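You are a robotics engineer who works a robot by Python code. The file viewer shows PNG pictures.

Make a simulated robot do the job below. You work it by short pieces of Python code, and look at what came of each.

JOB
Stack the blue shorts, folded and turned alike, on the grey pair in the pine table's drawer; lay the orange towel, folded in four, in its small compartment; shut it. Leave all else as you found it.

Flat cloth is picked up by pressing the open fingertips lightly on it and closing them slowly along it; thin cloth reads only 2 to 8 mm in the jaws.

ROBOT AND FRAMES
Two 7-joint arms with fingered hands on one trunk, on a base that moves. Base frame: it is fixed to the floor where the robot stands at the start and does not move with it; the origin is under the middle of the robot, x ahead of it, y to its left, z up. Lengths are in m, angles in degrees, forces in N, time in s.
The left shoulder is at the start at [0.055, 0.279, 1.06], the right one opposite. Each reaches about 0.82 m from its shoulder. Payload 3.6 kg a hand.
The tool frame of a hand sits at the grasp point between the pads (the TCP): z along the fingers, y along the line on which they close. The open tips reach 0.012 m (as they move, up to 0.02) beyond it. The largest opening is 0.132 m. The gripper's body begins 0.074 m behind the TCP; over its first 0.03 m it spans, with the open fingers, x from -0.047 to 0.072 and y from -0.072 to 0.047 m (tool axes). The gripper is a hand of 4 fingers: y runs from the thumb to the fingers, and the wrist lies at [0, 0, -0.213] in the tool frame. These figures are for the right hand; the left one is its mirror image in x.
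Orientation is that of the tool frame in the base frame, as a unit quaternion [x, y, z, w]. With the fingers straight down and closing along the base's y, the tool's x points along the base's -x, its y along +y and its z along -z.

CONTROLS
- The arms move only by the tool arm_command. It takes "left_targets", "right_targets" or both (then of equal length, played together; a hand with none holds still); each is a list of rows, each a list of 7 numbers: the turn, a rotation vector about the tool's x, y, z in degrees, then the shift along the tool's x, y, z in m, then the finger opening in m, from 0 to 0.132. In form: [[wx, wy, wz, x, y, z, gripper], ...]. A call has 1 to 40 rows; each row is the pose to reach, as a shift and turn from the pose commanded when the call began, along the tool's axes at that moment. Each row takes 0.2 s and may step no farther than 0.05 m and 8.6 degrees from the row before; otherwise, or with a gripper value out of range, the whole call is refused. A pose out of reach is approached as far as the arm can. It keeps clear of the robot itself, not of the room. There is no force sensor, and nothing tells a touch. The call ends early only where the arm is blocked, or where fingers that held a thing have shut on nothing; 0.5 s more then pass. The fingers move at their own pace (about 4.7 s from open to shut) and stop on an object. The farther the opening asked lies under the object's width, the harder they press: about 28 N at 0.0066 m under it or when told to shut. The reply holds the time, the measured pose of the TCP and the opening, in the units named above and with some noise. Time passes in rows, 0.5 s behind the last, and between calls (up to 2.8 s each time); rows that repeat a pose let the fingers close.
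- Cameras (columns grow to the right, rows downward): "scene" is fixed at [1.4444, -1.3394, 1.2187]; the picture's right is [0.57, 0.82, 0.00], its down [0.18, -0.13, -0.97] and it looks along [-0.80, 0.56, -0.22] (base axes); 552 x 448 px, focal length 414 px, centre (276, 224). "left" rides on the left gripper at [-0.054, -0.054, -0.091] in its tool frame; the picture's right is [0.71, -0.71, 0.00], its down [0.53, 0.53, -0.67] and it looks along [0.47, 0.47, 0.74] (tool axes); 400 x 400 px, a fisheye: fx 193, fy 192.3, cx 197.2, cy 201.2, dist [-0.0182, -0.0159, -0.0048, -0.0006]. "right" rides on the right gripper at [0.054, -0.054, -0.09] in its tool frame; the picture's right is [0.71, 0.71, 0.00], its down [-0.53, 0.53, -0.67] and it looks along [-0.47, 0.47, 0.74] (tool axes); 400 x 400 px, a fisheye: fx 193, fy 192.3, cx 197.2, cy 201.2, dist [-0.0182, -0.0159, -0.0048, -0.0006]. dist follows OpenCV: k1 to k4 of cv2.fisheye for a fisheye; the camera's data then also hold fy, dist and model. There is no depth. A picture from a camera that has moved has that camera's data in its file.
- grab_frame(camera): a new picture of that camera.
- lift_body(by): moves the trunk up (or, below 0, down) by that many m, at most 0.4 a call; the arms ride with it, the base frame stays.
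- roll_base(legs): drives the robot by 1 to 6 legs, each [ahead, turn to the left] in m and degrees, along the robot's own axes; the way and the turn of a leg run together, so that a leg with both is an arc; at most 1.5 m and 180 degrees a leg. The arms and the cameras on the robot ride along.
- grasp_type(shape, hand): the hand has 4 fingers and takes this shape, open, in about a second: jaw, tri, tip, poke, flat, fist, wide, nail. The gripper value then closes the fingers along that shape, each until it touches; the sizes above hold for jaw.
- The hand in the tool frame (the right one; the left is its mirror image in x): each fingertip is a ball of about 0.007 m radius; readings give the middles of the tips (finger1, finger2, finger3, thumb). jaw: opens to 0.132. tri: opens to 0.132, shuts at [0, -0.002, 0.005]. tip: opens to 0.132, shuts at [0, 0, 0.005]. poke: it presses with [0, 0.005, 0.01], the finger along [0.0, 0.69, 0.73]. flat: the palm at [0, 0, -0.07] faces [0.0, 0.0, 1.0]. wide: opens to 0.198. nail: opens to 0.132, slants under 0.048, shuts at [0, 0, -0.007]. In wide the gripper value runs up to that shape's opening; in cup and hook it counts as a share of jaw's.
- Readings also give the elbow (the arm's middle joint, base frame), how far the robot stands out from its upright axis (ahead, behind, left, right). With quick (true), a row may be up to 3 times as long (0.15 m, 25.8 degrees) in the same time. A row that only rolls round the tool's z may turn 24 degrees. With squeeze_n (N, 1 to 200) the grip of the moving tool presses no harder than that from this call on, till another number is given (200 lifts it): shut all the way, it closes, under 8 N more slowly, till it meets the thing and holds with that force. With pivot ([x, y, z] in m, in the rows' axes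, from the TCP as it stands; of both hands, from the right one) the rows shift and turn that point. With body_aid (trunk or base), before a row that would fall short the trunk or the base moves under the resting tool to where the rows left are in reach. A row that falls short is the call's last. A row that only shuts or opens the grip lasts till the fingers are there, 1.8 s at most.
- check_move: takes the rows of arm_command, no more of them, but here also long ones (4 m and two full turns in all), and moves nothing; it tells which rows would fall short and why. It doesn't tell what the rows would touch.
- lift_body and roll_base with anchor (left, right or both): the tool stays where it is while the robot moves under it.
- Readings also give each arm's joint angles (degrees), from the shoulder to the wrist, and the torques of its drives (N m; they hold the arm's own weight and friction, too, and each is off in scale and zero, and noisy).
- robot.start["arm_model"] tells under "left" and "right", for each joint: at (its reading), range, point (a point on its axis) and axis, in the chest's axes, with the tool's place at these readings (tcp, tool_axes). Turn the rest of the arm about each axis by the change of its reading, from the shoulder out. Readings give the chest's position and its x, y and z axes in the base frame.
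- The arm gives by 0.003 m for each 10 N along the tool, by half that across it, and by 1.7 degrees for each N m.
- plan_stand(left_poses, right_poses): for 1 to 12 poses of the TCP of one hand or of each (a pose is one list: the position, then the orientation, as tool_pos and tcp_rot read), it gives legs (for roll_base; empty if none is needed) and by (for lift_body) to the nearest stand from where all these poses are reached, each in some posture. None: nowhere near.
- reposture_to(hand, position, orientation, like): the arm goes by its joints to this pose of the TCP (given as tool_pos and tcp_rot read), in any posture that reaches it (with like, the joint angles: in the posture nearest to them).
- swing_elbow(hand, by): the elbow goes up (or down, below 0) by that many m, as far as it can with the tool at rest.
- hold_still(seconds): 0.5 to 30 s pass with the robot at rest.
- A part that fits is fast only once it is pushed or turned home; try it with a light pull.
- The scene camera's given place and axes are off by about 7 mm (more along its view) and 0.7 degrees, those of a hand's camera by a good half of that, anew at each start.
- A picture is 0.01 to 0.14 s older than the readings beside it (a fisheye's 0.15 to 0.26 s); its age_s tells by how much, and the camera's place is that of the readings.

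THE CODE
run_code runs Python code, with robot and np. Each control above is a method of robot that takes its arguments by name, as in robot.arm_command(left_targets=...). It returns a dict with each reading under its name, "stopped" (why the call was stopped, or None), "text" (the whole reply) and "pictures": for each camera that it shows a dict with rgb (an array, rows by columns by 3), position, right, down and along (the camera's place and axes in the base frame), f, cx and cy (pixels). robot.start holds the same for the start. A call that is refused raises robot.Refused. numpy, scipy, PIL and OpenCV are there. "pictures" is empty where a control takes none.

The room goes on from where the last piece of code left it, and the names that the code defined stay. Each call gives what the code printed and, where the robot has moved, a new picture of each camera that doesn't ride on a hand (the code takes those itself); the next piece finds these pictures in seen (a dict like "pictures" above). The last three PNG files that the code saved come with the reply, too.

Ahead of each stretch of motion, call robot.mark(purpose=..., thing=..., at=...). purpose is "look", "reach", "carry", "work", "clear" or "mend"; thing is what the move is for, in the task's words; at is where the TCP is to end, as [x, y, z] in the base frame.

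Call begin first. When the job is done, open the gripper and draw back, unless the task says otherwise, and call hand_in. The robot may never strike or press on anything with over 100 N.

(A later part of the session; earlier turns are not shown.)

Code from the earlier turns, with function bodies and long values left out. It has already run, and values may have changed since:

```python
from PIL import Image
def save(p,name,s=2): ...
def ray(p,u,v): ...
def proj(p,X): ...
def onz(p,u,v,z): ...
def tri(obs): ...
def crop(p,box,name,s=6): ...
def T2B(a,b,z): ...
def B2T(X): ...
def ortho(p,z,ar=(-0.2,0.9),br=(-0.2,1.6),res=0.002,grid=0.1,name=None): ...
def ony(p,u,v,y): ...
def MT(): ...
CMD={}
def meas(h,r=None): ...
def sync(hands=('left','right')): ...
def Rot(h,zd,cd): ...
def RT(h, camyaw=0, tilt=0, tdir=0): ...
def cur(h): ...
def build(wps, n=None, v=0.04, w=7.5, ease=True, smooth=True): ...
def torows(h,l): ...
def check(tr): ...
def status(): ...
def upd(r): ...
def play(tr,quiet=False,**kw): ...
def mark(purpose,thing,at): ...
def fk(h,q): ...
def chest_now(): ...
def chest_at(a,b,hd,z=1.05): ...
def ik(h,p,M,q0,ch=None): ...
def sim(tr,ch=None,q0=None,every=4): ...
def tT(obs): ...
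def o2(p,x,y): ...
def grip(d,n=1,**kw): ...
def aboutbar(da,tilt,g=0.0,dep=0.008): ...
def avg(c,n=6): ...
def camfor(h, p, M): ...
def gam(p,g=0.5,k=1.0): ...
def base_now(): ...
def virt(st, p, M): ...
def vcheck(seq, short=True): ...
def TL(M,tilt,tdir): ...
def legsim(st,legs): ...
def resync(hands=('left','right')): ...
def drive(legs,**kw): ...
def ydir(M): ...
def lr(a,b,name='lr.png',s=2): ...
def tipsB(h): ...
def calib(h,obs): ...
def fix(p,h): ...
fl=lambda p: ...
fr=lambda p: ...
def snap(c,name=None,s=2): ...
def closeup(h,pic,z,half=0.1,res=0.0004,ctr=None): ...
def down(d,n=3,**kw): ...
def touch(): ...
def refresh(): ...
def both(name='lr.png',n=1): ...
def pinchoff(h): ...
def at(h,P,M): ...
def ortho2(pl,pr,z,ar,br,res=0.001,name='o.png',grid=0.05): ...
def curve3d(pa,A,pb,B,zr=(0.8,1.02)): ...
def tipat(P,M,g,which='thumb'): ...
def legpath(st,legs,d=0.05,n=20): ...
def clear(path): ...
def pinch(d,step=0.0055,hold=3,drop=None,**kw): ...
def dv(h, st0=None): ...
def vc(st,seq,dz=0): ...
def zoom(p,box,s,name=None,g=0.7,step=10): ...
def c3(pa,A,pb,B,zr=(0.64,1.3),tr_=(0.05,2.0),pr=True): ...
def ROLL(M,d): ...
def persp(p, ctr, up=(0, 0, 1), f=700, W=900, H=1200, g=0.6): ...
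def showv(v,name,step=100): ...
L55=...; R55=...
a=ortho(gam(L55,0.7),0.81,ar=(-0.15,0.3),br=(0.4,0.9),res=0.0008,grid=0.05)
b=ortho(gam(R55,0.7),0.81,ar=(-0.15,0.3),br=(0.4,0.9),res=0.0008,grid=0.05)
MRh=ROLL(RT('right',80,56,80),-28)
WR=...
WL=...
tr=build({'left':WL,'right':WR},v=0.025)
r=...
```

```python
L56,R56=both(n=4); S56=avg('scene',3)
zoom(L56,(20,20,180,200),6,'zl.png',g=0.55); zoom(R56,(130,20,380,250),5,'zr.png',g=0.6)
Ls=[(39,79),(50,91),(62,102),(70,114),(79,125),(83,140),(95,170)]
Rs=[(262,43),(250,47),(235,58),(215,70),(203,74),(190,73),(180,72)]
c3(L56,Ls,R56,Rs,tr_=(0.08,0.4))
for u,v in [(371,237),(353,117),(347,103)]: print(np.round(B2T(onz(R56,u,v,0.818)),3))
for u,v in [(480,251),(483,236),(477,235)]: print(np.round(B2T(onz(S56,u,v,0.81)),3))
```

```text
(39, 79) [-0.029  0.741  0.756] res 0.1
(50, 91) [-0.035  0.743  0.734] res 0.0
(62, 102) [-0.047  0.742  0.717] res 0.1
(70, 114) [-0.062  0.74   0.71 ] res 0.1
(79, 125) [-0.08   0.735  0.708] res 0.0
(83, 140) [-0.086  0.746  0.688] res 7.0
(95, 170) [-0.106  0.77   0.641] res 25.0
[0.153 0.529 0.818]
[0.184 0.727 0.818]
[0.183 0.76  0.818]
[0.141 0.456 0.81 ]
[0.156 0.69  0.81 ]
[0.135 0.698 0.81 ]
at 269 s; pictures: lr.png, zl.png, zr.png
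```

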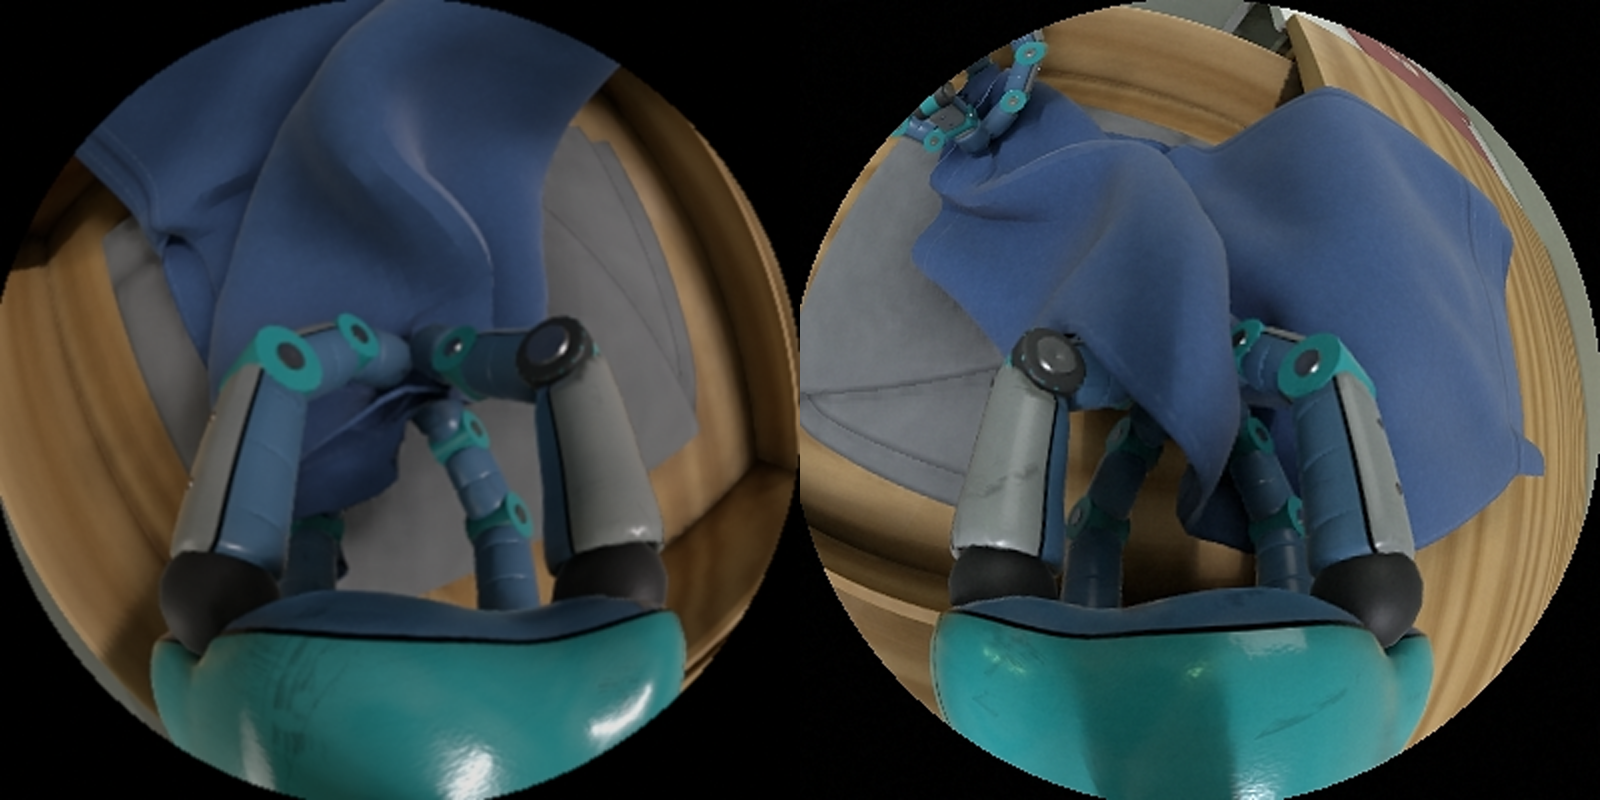

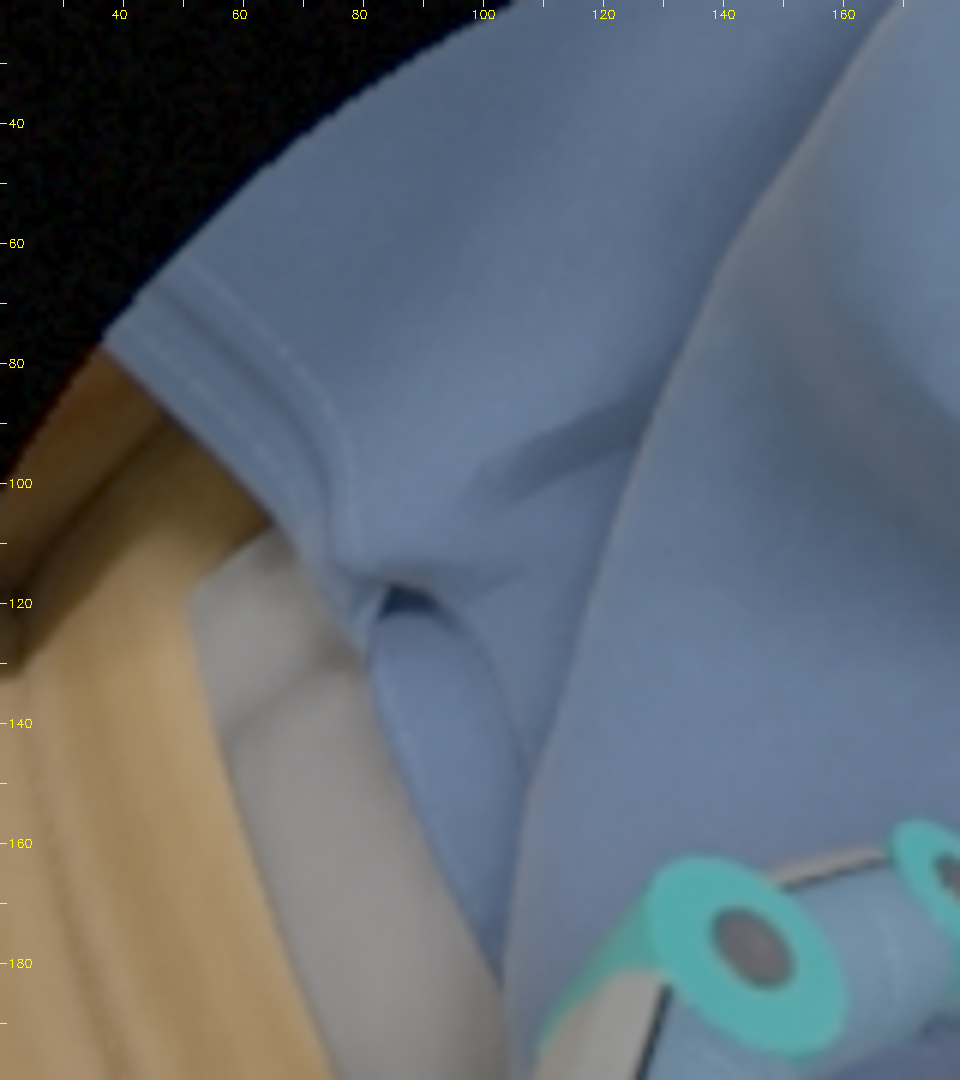

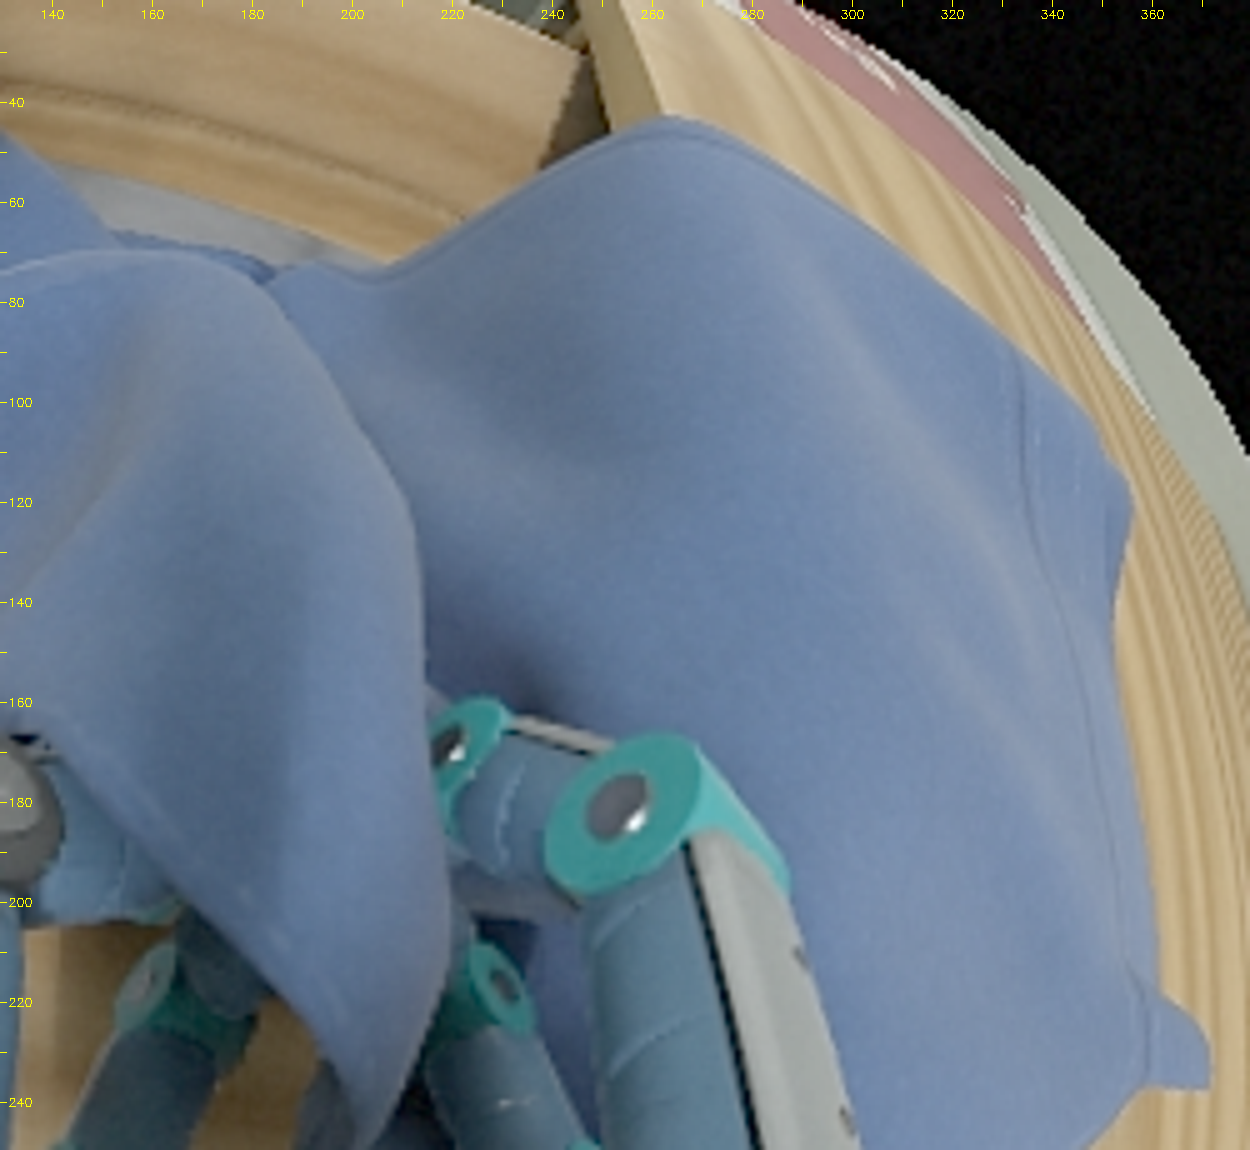

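```python
for hd in [-60,-70]:
  for rl in [-50,0,40,50]:
    M_=ROLL(RT('left',hd,55,hd),rl); cam=M_@np.array([-0.707,-0.707,0])
    tr=build({'left':[((-0.2,0.70,0.79),RT('left',-35,38,-35),0.05),((-0.075,0.785,0.765),M_,0.055),((-0.042,0.72,0.727),M_,0.055)]})
    print(hd,rl,'cam',np.round(cam,2)); sim({'left':tr['left']},every=1000)
```

```text
-60 -50 cam [0.85 0.06 0.53]
left 0 [-0.191  0.675  0.76 ] [  77.   38.  -88.  122. -145.   69.   37.] e 0.0 0.0 elb [-0.27  1.02  1.  ]
left 10 [-0.042  0.72   0.727] [  83.   44. -109.   84. -118.   -6.   33.] e 0.0 0.0 elb [-0.28  1.04  1.03]
-60 0 cam [ 0.29 -0.5   0.82]
left 0 [-0.192  0.674  0.76 ] [  77.   38.  -88.  121. -145.   70.   37.] e 0.0 0.0 elb [-0.27  1.02  1.  ]
left 9 [-0.042  0.72   0.727] [  80.   45. -105.   84. -148.   -3.   10.] e 0.0 0.0 elb [-0.28  1.05  1.02]
-60 40 cam [-0.34 -0.7   0.63]
left 0 [-0.19   0.675  0.76 ] [  77.   38.  -88.  121. -145.   69.   37.] e 0.0 0.0 elb [-0.27  1.02  1.  ]
left 13 [-0.042  0.72   0.727] [  79.   45. -103.   84. -161.   -3.  -18.] e 0.0 0.0 elb [-0.28  1.05  1.02]
-60 50 cam [-0.48 -0.7   0.53]
left 0 [-0.19   0.675  0.76 ] [  77.   38.  -88.  121. -145.   69.   37.] e 0.0 0.0 elb [-0.27  1.02  1.  ]
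left 14 [-0.042  0.72   0.727] [  79.   45. -103.   84. -161.   -3.  -28.] e 0.0 0.0 elb [-0.28  1.05  1.02]
-70 -50 cam [ 0.85 -0.08  0.53]
left 0 [-0.191  0.674  0.76 ] [  77.   38.  -88.  121. -145.   69.   37.] e 0.0 0.0 elb [-0.27  1.02  1.  ]
left 10 [-0.042  0.72   0.727] [ 59.  42. -68.  76. -66.  30. -49.] e 0.0 0.0 elb [-0.31  1.06  0.93]
-70 0 cam [ 0.2  -0.54  0.82]
left 0 [-0.191  0.674  0.76 ] [  77.   38.  -88.  121. -145.   69.   37.] e 0.0 0.0 elb [-0.27  1.02  1.  ]
left 10 [-0.042  0.72   0.727] [  86.   41. -117.   76. -147.  -20.   11.] e 0.0 0.0 elb [-0.27  1.02  1.04]
-70 40 cam [-0.45 -0.63  0.63]
left 0 [-0.19   0.675  0.76 ] [  77.   38.  -88.  121. -145.   69.   37.] e 0.0 0.0 elb [-0.27  1.02  1.  ]
left 14 [-0.042  0.72   0.727] [  83.   42. -111.   76. -161.  -18.  -19.] e 0.0 0.0 elb [-0.27  1.03  1.03]
-70 50 cam [-0.59 -0.61  0.53]
left 0 [-0.19   0.675  0.76 ] [  77.   38.  -88.  121. -145.   69.   37.] e 0.0 0.0 elb [-0.27  1.02  1.  ]
left 15 [-0.042  0.72   0.727] [  83.   42. -111.   76. -161.  -18.  -29.] e 0.0 0.0 elb [-0.27  1.03  1.03]
at 269 s; pictures: none, as the robot has not moved
```

```python
for u,v in [(200,11),(215,17),(240,27)]:
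    d=ray(R56,u,v); C=R56['position']; t=(0.885-B2T(C)[1])/(MT().T@d)[1]; print('left wall top',np.round(B2T(C+t*d),3))
MLg=ROLL(RT('left',-75,57,-75),42)
p0,M0,_=cur('left')
l0=[(p0+[-0.003*i,0,-0.002*i],M0,g) for i,g in enumerate([0.012,0.02,0.026,0.032,0.038,0.044])]
CM=list(CMD['left']); CMD['left']=[T2B(*l0[-1][0]),MT()@M0,0.044]
tr=build({'left':[((-0.225,0.69,0.785),RT('left',-34,36,-34),0.052),((-0.17,0.77,0.80),ROLL(RT('left',-55,47,-55),20),0.052),((-0.085,0.79,0.765),MLg,0.052)]},v=0.03)
CMD['left']=CM
tr={'left':l0+tr['left']}
r=check(tr); sim(tr,every=3)
```

```text
left wall top [-0.091  0.885  0.766]
left wall top [-0.061  0.885  0.764]
left wall top [-0.011  0.885  0.766]
every row is in reach
left fingertips at the last pose, as now bent (base frame): [[0.362, 0.194, 0.77], [0.369, 0.204, 0.762], [0.355, 0.199, 0.76], [0.352, 0.187, 0.764]]
left 0 [-0.185  0.665  0.745] [  76.   35.  -88.  117. -146.   70.   38.] e 0.0 0.0 elb [-0.27  1.    0.99]
left 3 [-0.194  0.665  0.739] [  75.   34.  -89.  118. -147.   71.   39.] e 0.0 0.0 elb [-0.27  1.    0.99]
left 6 [-0.207  0.669  0.747] [  75.   36.  -89.  122. -148.   72.   40.] e 0.0 0.0 elb [-0.27  1.01  0.99]
left 9 [-0.222  0.705  0.79 ] [  79.   48.  -89.  134. -148.   65.   30.] e 0.0 0.0 elb [-0.29  1.06  1.03]
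left 12 [-0.191  0.753  0.799] [  81.   64.  -97.  132. -151.   39.    8.] e 0.0 0.0 elb [-0.33  1.13  1.07]
left 15 [-0.153  0.777  0.798] [  88.   67. -108.  120. -153.   11.   -9.] e 0.0 0.0 elb [-0.34  1.13  1.1 ]
left 18 [-0.107  0.789  0.777] [  87.   62. -112.  100. -162.  -14.  -20.] e 0.0 0.0 elb [-0.32  1.11  1.08]
left 20 [-0.085  0.79   0.765] [  86.   57. -113.   88. -162.  -25.  -26.] e 0.0 0.0 elb [-0.3   1.1   1.07]
at 269 s; pictures: scene
```

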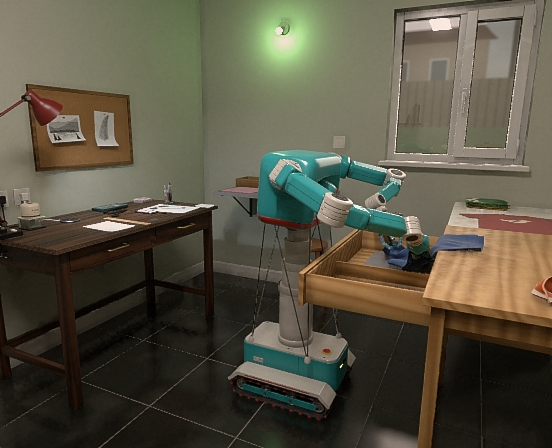

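```python
MLg=ROLL(RT('left',-76,53,-76),42)
CM=list(CMD['left']); CMD['left']=[T2B(*l0[-1][0]),MT()@M0,0.044]
tr=build({'left':[((-0.225,0.69,0.785),RT('left',-34,36,-34),0.052),((-0.17,0.765,0.805),ROLL(RT('left',-55,45,-55),20),0.052),((-0.085,0.78,0.772),MLg,0.052)]},v=0.03)
CMD['left']=CM
tr={'left':l0+tr['left']}
mark('reach','blue shorts (centre fold)',(-0.048,0.72,0.72))
r=play(tr); print(r['stopped'])
L57,R57=both(n=1); L57,R57=both(n=3); S57=avg('scene',2); zoom(S57,(350,170,510,300),7,'zs.png',g=0.6);
```

```text
left T [-0.0853  0.7803  0.772 ] err [-0.0003  0.0003  0.    ] rerr 0.3 gap 0.0515 q [96.2, 52.6, -125.9, 89.6, -150.2, -25.5, -31.5] elb [-0.2893  1.0646  1.1099]
right T [-0.067   0.545   0.7798] err [ 0.001   0.     -0.0002] rerr 0.3 gap 0.0192 q [64.6, 48.8, -71.2, 81.5, -51.6, 36.9, -138.7] elb [-0.3137  0.1925  0.9759]
base [-0.6194  0.6388] hd -0.1 chest [-0.602   0.6388  1.0511] t 273.3
None
at 273 s; pictures: scene, lr.png, zs.png
```

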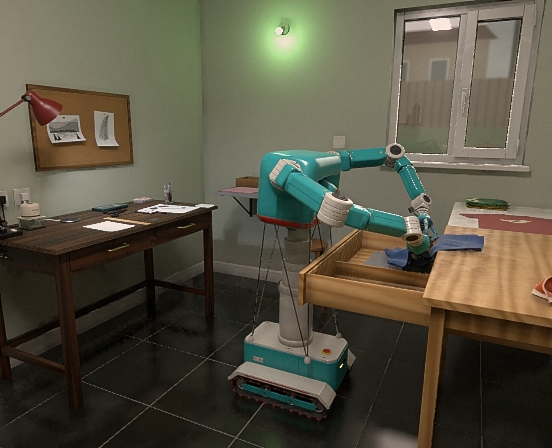

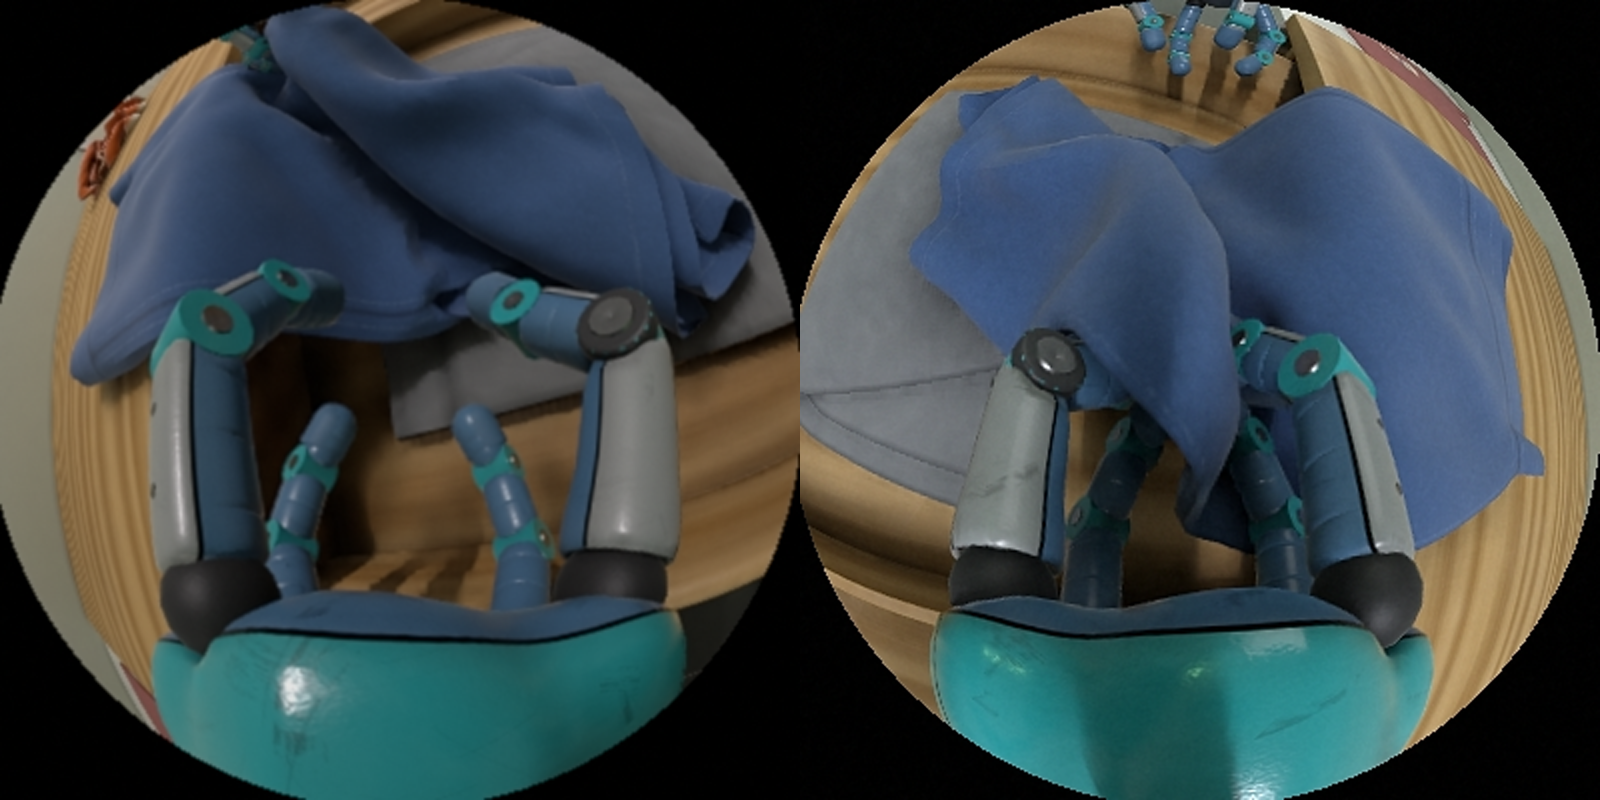

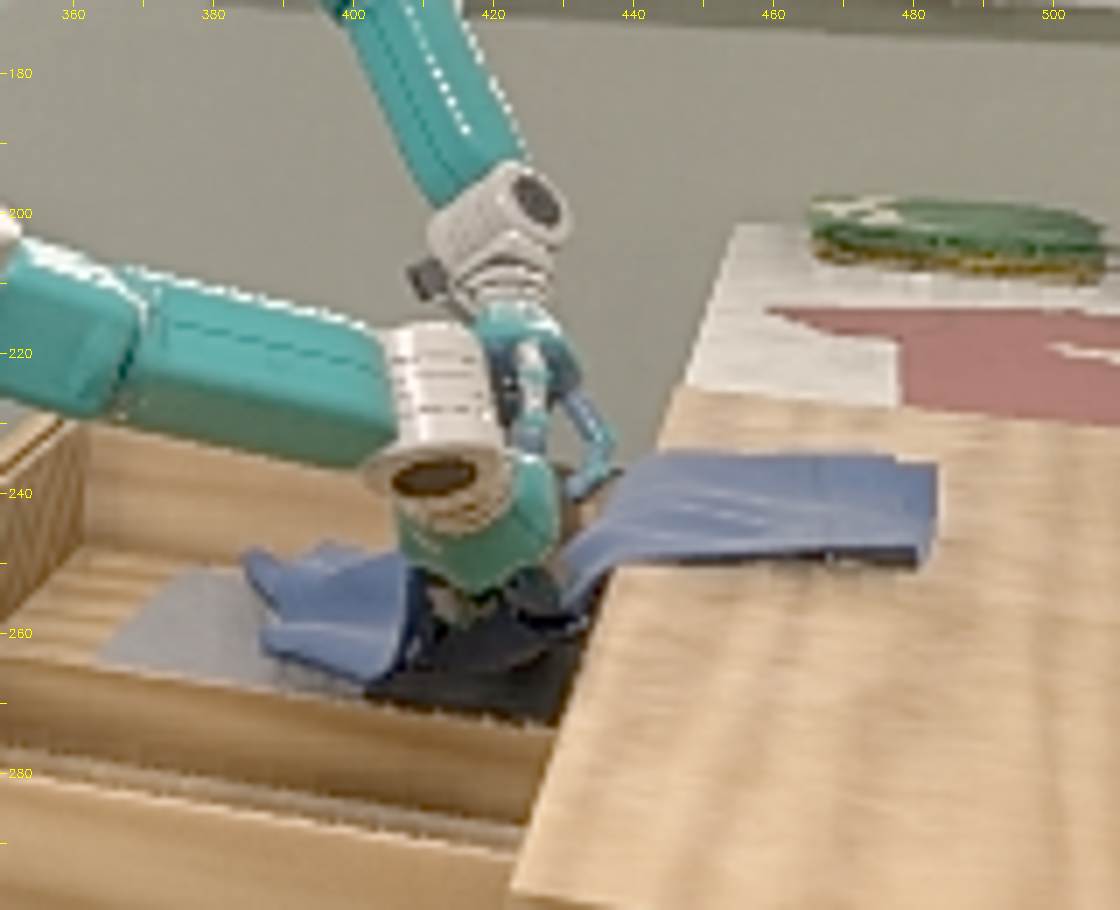

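```python
zoom(L57,(30,90,300,240),5,'zl.png',g=0.55)
Ls7=[(75,183),(140,166),(165,168),(185,170),(205,169),(222,164),(234,157)]
print('vs R'); Ea=c3(L57,Ls7,R57,[(300,66),(280,50)]+Rs,tr_=(0.08,0.4))
print('vs L56'); Eb=c3(L57,Ls7[1:],L56,Ls,tr_=(0.08,0.4))
def tips4(h,P,M,g):
    r=0.007+g/2
    return [np.array(P)+M@np.array(v) for v in [(r,0,0.004),(0,r,0.004),(-r,0,0.004),(0,-r,0.004)]]
for P in [(-0.048,0.722,0.724),(-0.044,0.72,0.727)]:
    print(P,[np.round(t,3) for t in tips4('left',P,MLg,0.052)])
```

```text
vs R
(75, 183) [0.006 0.746 0.808] res 0.1
(140, 166) [-0.028  0.739  0.763] res 0.1
(165, 168) [-0.036  0.74   0.74 ] res 0.2
(185, 170) [-0.044  0.742  0.721] res 0.0
(205, 169) [-0.059  0.744  0.709] res 0.0
(222, 164) [-0.075  0.744  0.703] res 0.1
(234, 157) [-0.088  0.741  0.702] res 5.1
vs L56
(140, 166) [-0.029  0.739  0.764] res 5.1
(165, 168) [-0.038  0.741  0.742] res 0.2
(185, 170) [-0.045  0.742  0.722] res 0.2
(205, 169) [-0.057  0.743  0.706] res 0.2
(222, 164) [-0.072  0.741  0.696] res 0.1
(234, 157) [-0.087  0.74   0.7  ] res 0.1
(-0.048, 0.722, 0.724) [array([-0.054,  0.738,  0.695]), array([-0.016,  0.728,  0.72 ]), array([-0.041,  0.7  ,  0.748]), array([-0.079,  0.71 ,  0.723])]
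(-0.044, 0.72, 0.727) [array([-0.05 ,  0.736,  0.698]), array([-0.012,  0.726,  0.723]), array([-0.037,  0.698,  0.751]), array([-0.075,  0.708,  0.726])]
at 273 s; pictures: zl.png
```

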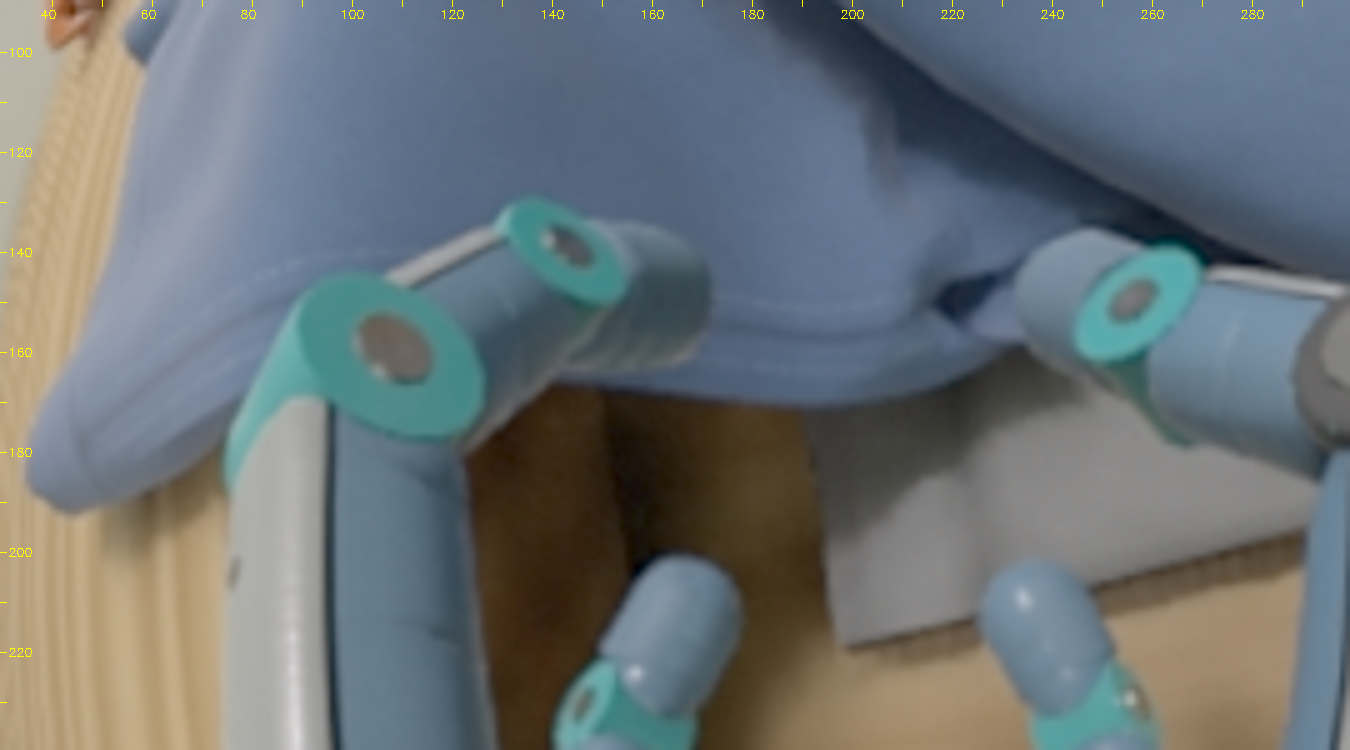

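```python
tr=build({'left':[((-0.059,0.76,0.742),MLg,0.052),((-0.051,0.74,0.728),MLg,0.052),((-0.047,0.718,0.724),MLg,0.052)]},v=0.014)
r=check(tr)
if 'every row' in r['text']:
    r=play(tr); print(r['stopped'],r['left_fingertips'])
    L58,R58=both(n=1); L58,R58=both(n=2)
```

```text
every row is in reach
left fingertips at the last pose, as now bent (base frame): [[0.446, 0.138, 0.746], [0.453, 0.176, 0.719], [0.416, 0.164, 0.694], [0.408, 0.129, 0.722]]
left T [-0.0467  0.7186  0.7243] err [0.0003 0.0006 0.0003] rerr 0.3 gap 0.0515 q [90.4, 37.2, -123.7, 71.9, -148.1, -27.1, -28.8] elb [-0.2597  0.9991  1.057 ]
right T [-0.0671  0.5449  0.7797] err [ 0.0009 -0.0001 -0.0003] rerr 0.3 gap 0.0192 q [64.6, 48.8, -71.2, 81.5, -51.6, 36.9, -138.7] elb [-0.3137  0.1925  0.9759]
base [-0.6194  0.6388] hd -0.1 chest [-0.6019  0.6384  1.0513] t 275.5
None [[-0.0331, 0.0005, 0.0048], [-0.0006, 0.0333, 0.0051], [0.0327, 0.0, 0.005], [-0.0003, -0.0327, 0.0055]]
at 276 s; pictures: scene, lr.png
```

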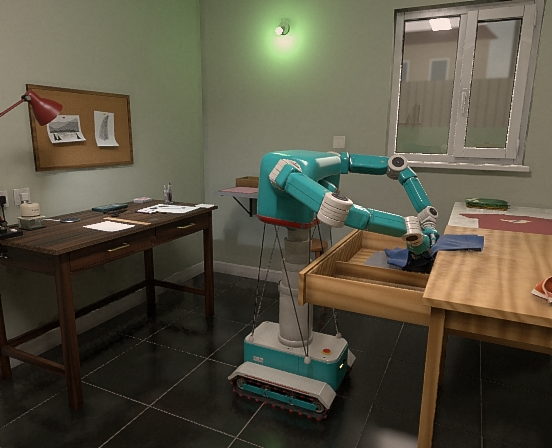

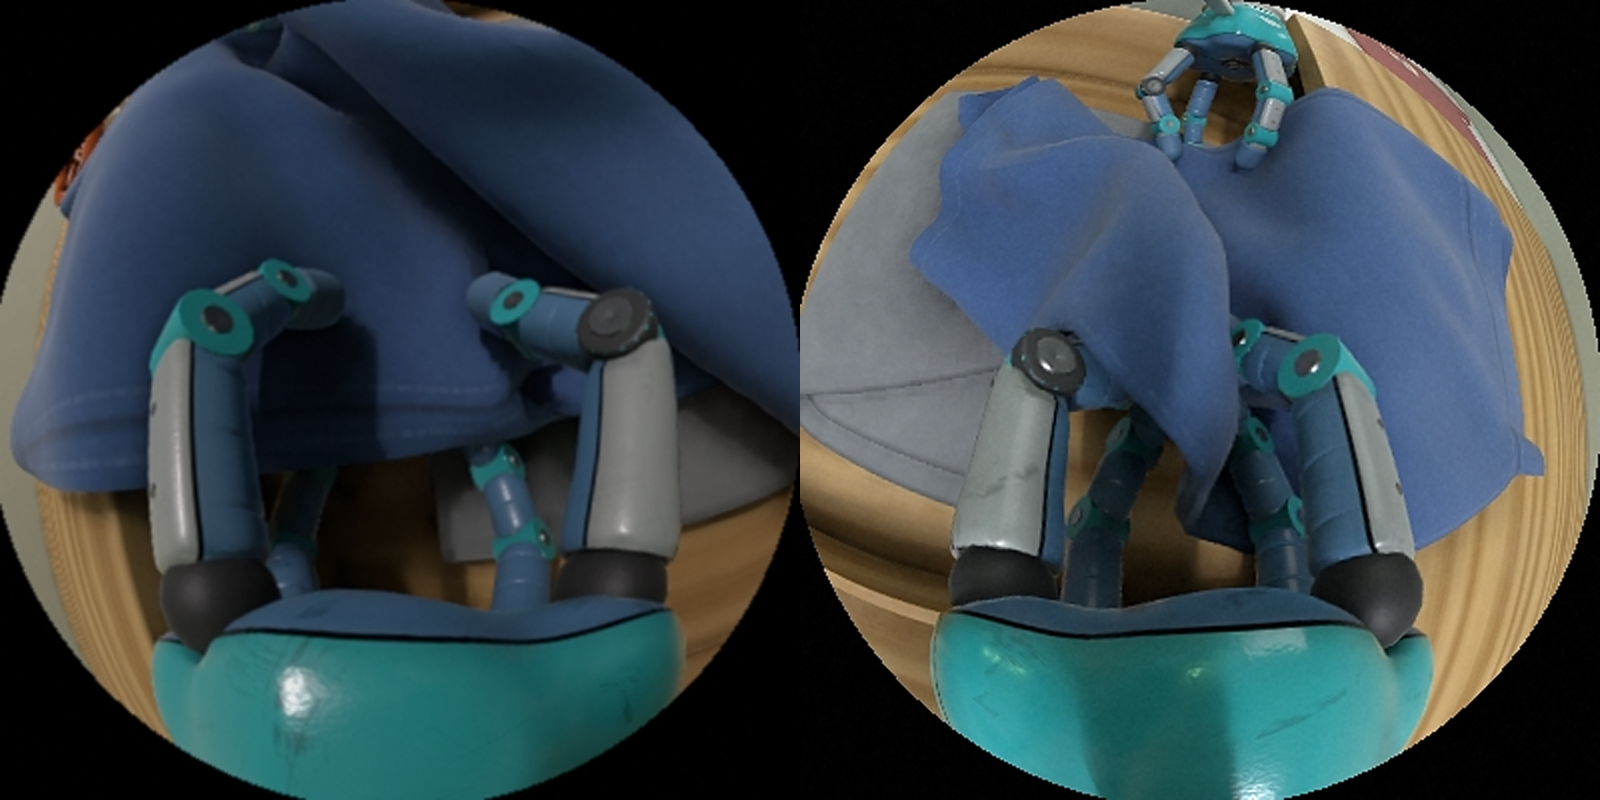

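```python
p0=cur('left')[0]
n=9; l=[]
for i in range(1,n+1):
    f=i/n; g=0.052*(1-f); g=0 if g<0.008 else g
    l.append((p0+np.array([-0.008,0,-0.001])*f,MLg,g))
l+=[(l[-1][0],MLg,0)]*2
r=play({'left':l},squeeze_n=25)
print(r['left_fingertips'],r['stopped'])
L59,R59=both(n=2)
pl,pr_=cur('left')[0],cur('right')[0]; print(np.linalg.norm(pl-pr_))
def opt(hd,tl,rl,h): return ROLL(RT(h,hd,tl,hd),rl)
for zz,aa in [(0.98,-0.07),(0.70,-0.28)]:
    for hd,tl,rl in [(-82,45,42),(-85,35,42),(-85,35,20),(-80,33,60)]:
        print('L',aa,zz,hd,tl,rl); sim(build({'left':[((aa,0.755,zz),opt(hd,tl,rl,'left'),0)]}),every=1000)
    for hd,tl,rl in [(82,45,-40),(85,35,-40),(85,35,-60),(85,35,-80)]:
        print('R',aa,zz,hd,tl,rl); sim(build({'right':[((aa,0.555,zz),opt(hd,tl,rl,'right'),0)]}),every=1000)
```

```text
left T [-0.0548  0.7185  0.7225] err [ 0.0002  0.0005 -0.0005] rerr 0.2 gap 0.0224 q [89.9, 38.4, -122.8, 74.4, -147.8, -25.4, -30.3] elb [-0.2618  1.0054  1.057 ]
right T [-0.067   0.545   0.7796] err [ 0.001   0.     -0.0004] rerr 0.3 gap 0.0192 q [64.6, 48.8, -71.2, 81.5, -51.6, 36.9, -138.7] elb [-0.3137  0.1925  0.9759]
base [-0.6194  0.6388] hd -0.1 chest [-0.6018  0.6383  1.0512] t 278.5
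[[-0.0103, 0.0003, 0.0013], [-0.0005, 0.009, 0.0014], [0.0069, -0.0006, -0.0002], [-0.0006, -0.0117, 0.0014]] None
0.18261160970759757
L -0.07 0.98 -82 45 42
left 0 [-0.056  0.72   0.737] [  92.   39. -124.   76. -148.  -26.  -29.] e 0.0 0.0 elb [-0.26  1.01  1.07]
left 8 [-0.07   0.755  0.98 ] [ 133.   47. -145.   87. -156.  -45.   -3.] e 0.0 0.0 elb [-0.33  0.99  1.27]
L -0.07 0.98 -85 35 42
left 0 [-0.056  0.72   0.737] [  92.   39. -124.   76. -148.  -26.  -29.] e 0.0 0.0 elb [-0.26  1.    1.07]
left 8 [-0.07   0.755  0.98 ] [ 133.   43. -145.   82. -162.  -49.    2.] e 5.7 4.1 elb [-0.32  0.97  1.27]
L -0.07 0.98 -85 35 20
left 0 [-0.056  0.72   0.737] [  93.   39. -124.   76. -148.  -25.  -28.] e 0.0 0.0 elb [-0.26  1.    1.07]
left 8 [-0.07   0.755  0.98 ] [ 133.   43. -145.   82. -162.  -49.   24.] e 5.7 4.1 elb [-0.32  0.97  1.27]
L -0.07 0.98 -80 33 60
left 0 [-0.056  0.72   0.737] [  92.   39. -124.   76. -148.  -25.  -29.] e 0.0 0.0 elb [-0.26  1.01  1.07]
left 8 [-0.07   0.755  0.98 ] [ 134.   43. -145.   85. -162.  -44.  -12.] e 8.3 6.0 elb [-0.33  0.97  1.28]
R -0.07 0.98 82 45 -40
right 0 [-0.068  0.546  0.795] [  67.   50.  -72.   83.  -53.   37. -137.] e 0.0 0.0 elb [-0.31  0.19  0.99]
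right 6 [-0.07   0.555  0.98 ] [  92.   56.  -73.   87.  -55.   55. -125.] e 0.0 0.0 elb [-0.3   0.2   1.12]
R -0.07 0.98 85 35 -40
right 0 [-0.068  0.546  0.795] [  67.   50.  -73.   83.  -53.   38. -136.] e 0.0 0.0 elb [-0.31  0.19  0.99]
right 6 [-0.07   0.555  0.98 ] [  98.   51.  -77.   81.  -57.   64. -124.] e 0.0 0.0 elb [-0.29  0.23  1.14]
R -0.07 0.98 85 35 -60
right 0 [-0.068  0.546  0.792] [  67.   49.  -72.   82.  -53.   38. -138.] e 0.0 0.0 elb [-0.31  0.19  0.99]
right 7 [-0.07   0.555  0.98 ] [  96.   51.  -73.   81.  -60.   66. -143.] e 0.0 0.0 elb [-0.28  0.23  1.13]
R -0.07 0.98 85 35 -80
right 0 [-0.068  0.545  0.789] [  66.   49.  -71.   82.  -53.   38. -139.] e 0.0 0.0 elb [-0.31  0.19  0.98]
right 9 [-0.07   0.555  0.98 ] [  94.   50.  -70.   81.  -62.   67. -162.] e 0.0 0.0 elb [-0.28  0.23  1.12]
L -0.28 0.7 -82 45 42
left 0 [-0.069  0.72   0.722] [  90.   40. -122.   78. -148.  -23.  -32.] e 0.0 0.0 elb [-0.26  1.01  1.06]
left 7 [-0.28   0.755  0.7  ] [  77.   61. -113.  123. -158.    9.  -46.] e 0.0 0.0 elb [-0.33  1.12  1.04]
L -0.28 0.7 -85 35 42
left 0 [-0.069  0.72   0.722] [  90.   40. -123.   78. -148.  -23.  -31.] e 0.0 0.0 elb [-0.26  1.01  1.06]
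left 7 [-0.28   0.755  0.7  ] [  92.   52. -126.  124. -154.   12.  -39.] e 0.0 0.0 elb [-0.29  1.07  1.09]
L -0.28 0.7 -85 35 20
left 0 [-0.069  0.72   0.722] [  90.   40. -123.   78. -147.  -23.  -31.] e 0.0 0.0 elb [-0.26  1.01  1.06]
left 7 [-0.28   0.755  0.7  ] [  90.   54. -123.  124. -145.   14.  -28.] e 0.0 0.0 elb [-0.29  1.08  1.08]
L -0.28 0.7 -80 33 60
left 0 [-0.069  0.72   0.722] [  90.   40. -123.   78. -148.  -23.  -32.] e 0.0 0.0 elb [-0.26  1.01  1.06]
left 7 [-0.28   0.755  0.7  ] [  94.   51. -127.  126. -160.   18.  -45.] e 0.0 0.0 elb [-0.29  1.06  1.09]
R -0.28 0.7 82 45 -40
right 0 [-0.081  0.546  0.775] [  64.   50.  -73.   85.  -53.   35. -138.] e 0.0 0.0 elb [-0.32  0.19  0.98]
right 7 [-0.28   0.555  0.7  ] [  55.   57.  -85.  123. -124.   27.  -85.] e 0.0 0.0 elb [-0.36  0.14  0.96]
R -0.28 0.7 85 35 -40
right 0 [-0.081  0.546  0.775] [  65.   50.  -73.   85.  -54.   35. -137.] e 0.0 0.0 elb [-0.32  0.19  0.98]
right 7 [-0.28   0.555  0.7  ] [  66.   54.  -92.  123. -121.   35.  -80.] e 0.0 0.0 elb [-0.33  0.17  0.99]
R -0.28 0.7 85 35 -60
right 0 [-0.081  0.546  0.775] [  65.   50.  -73.   85.  -54.   36. -138.] e 0.0 0.0 elb [-0.32  0.19  0.98]
right 7 [-0.28   0.555  0.7  ] [  65.   54.  -91.  123. -121.   35. -101.] e 0.0 0.0 elb [-0.33  0.17  0.98]
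R -0.28 0.7 85 35 -80
right 0 [-0.078  0.545  0.776] [  64.   49.  -72.   84.  -53.   36. -140.] e 0.0 0.0 elb [-0.31  0.19  0.98]
right 9 [-0.28   0.555  0.7  ] [  65.   54.  -90.  123. -121.   36. -121.] e 0.0 0.0 elb [-0.33  0.17  0.98]
at 279 s; pictures: scene, lr.png
```

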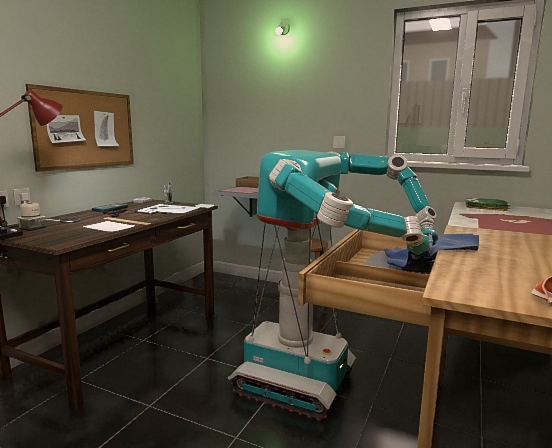

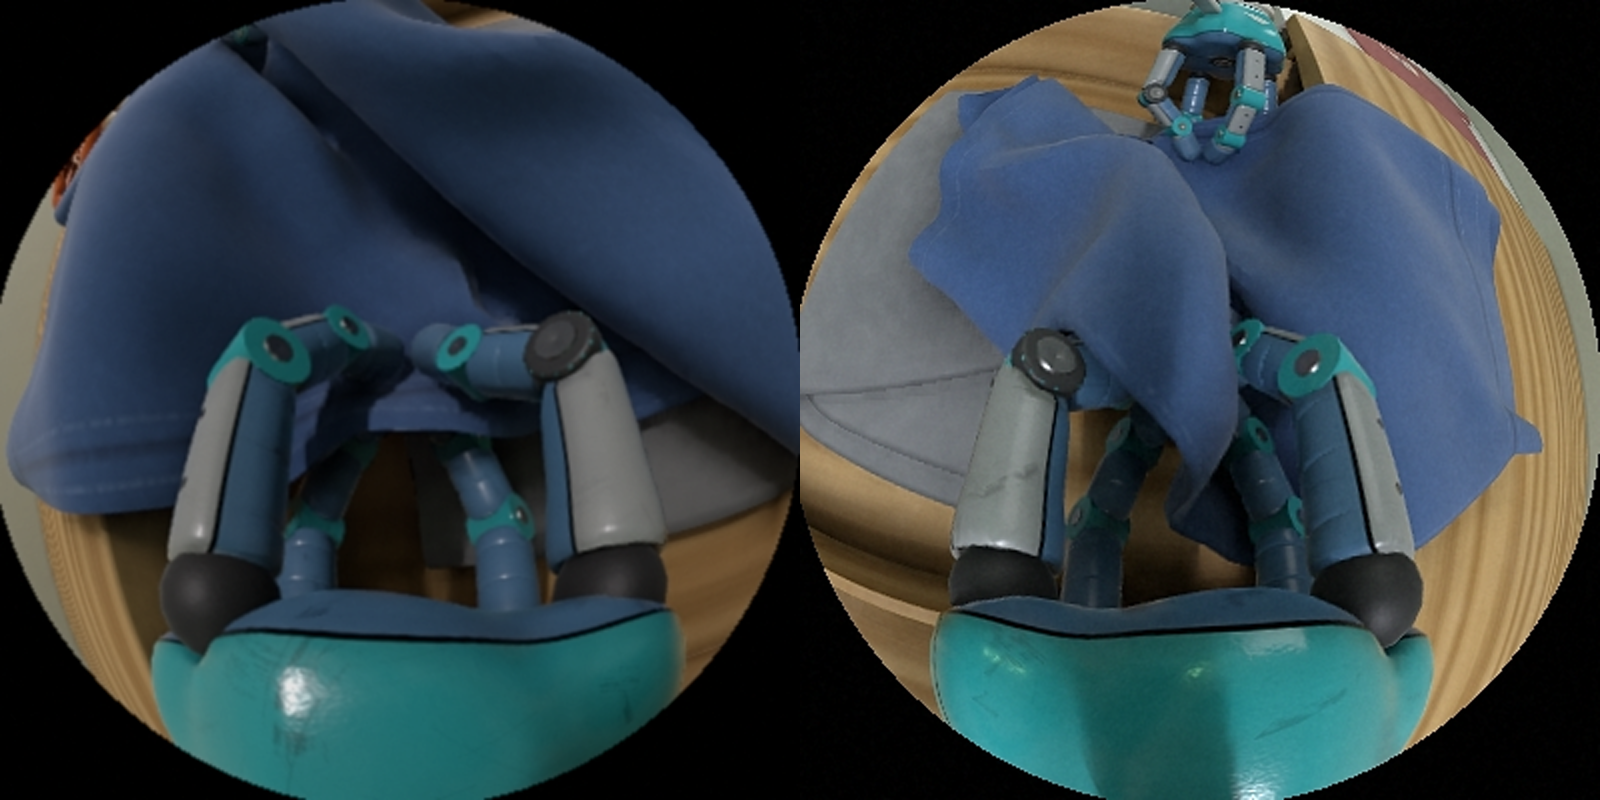

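```python
ML6=opt(-80,47,35,'left'); MR6=opt(84,42,-72,'right')
tr=build({'left':[((-0.08,0.73,0.76),opt(-77,52,41,'left'),0),((-0.09,0.748,0.86),opt(-78,50,39,'left'),0),((-0.10,0.757,0.995),ML6,0)],
          'right':[((-0.082,0.548,0.795),opt(81,54,-36,'right'),0),((-0.09,0.562,0.87),opt(82,49,-52,'right'),0),((-0.10,0.569,0.995),MR6,0)]},v=0.025)
r=check(tr); sim(tr,every=100)
print([round(float(np.linalg.norm(a[0]-b[0])),3) for a,b in zip(tr['left'],tr['right'])])
if 'every row' in r['text']:
    mark('carry','blue shorts',(-0.10,0.757,0.995))
    r=play(tr); print(r['right_fingertips'],r['left_fingertips'],r['stopped'])
    L60,R60=both(n=2); L60,R60=both(n=2); S60=avg('scene',2); zoom(S60,(340,140,500,290),7,'zs.png',g=0.6);
```

```text
every row is in reach
left fingertips at the last pose, as now bent (base frame): [[0.368, 0.157, 1.001], [0.369, 0.167, 0.993], [0.358, 0.164, 0.99], [0.355, 0.151, 0.995]]
right fingertips at the last pose, as now bent (base frame): [[0.452, 0.003, 0.999], [0.464, 0.006, 0.997], [0.464, -0.004, 0.989], [0.451, -0.006, 0.99]]
left 0 [-0.062  0.721  0.73 ] [  91.   40. -123.   77. -148.  -24.  -31.] e 0.0 0.0 elb [-0.26  1.01  1.06]
left 12 [-0.1    0.757  0.995] [ 137.   52. -145.   97. -156.  -40.    4.] e 0.0 0.0 elb [-0.35  1.02  1.29]
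right 0 [-0.072  0.545  0.782] [  65.   49.  -72.   83.  -53.   37. -139.] e 0.0 0.0 elb [-0.31  0.19  0.98]
right 12 [-0.1    0.569  0.995] [  92.   55.  -69.   92.  -60.   59. -149.] e 0.0 0.0 elb [-0.3   0.2   1.12]
[0.183, 0.184, 0.186, 0.186, 0.186, 0.186, 0.186, 0.187, 0.187, 0.188, 0.188, 0.188, 0.188]
left T [-0.0995  0.7574  0.9948] err [ 0.0005  0.0004 -0.0002] rerr 0.1 gap 0.0223 q [138.4, 51.3, -146.6, 96.6, -153.6, -40.3, 2.2] elb [-0.3549  1.0105  1.2919]
right T [-0.099   0.5688  0.9944] err [ 0.001  -0.0002 -0.0006] rerr 0.1 gap 0.019 q [91.6, 55.3, -67.8, 91.9, -60.6, 59.4, -148.9] elb [-0.2959  0.203   1.1179]
base [-0.6194  0.6388] hd -0.1 chest [-0.6018  0.6385  1.0514] t 281.5
[[0.0074, -0.0008, 0.0013], [-0.0001, 0.0083, 0.0023], [-0.0095, -0.0005, 0.0015], [0.0001, -0.0094, 0.002]] [[-0.0103, 0.0003, 0.0013], [-0.0005, 0.009, 0.0014], [0.0069, -0.0006, -0.0002], [-0.0006, -0.0117, 0.0014]] None
at 284 s; pictures: scene, lr.png, zs.png
```

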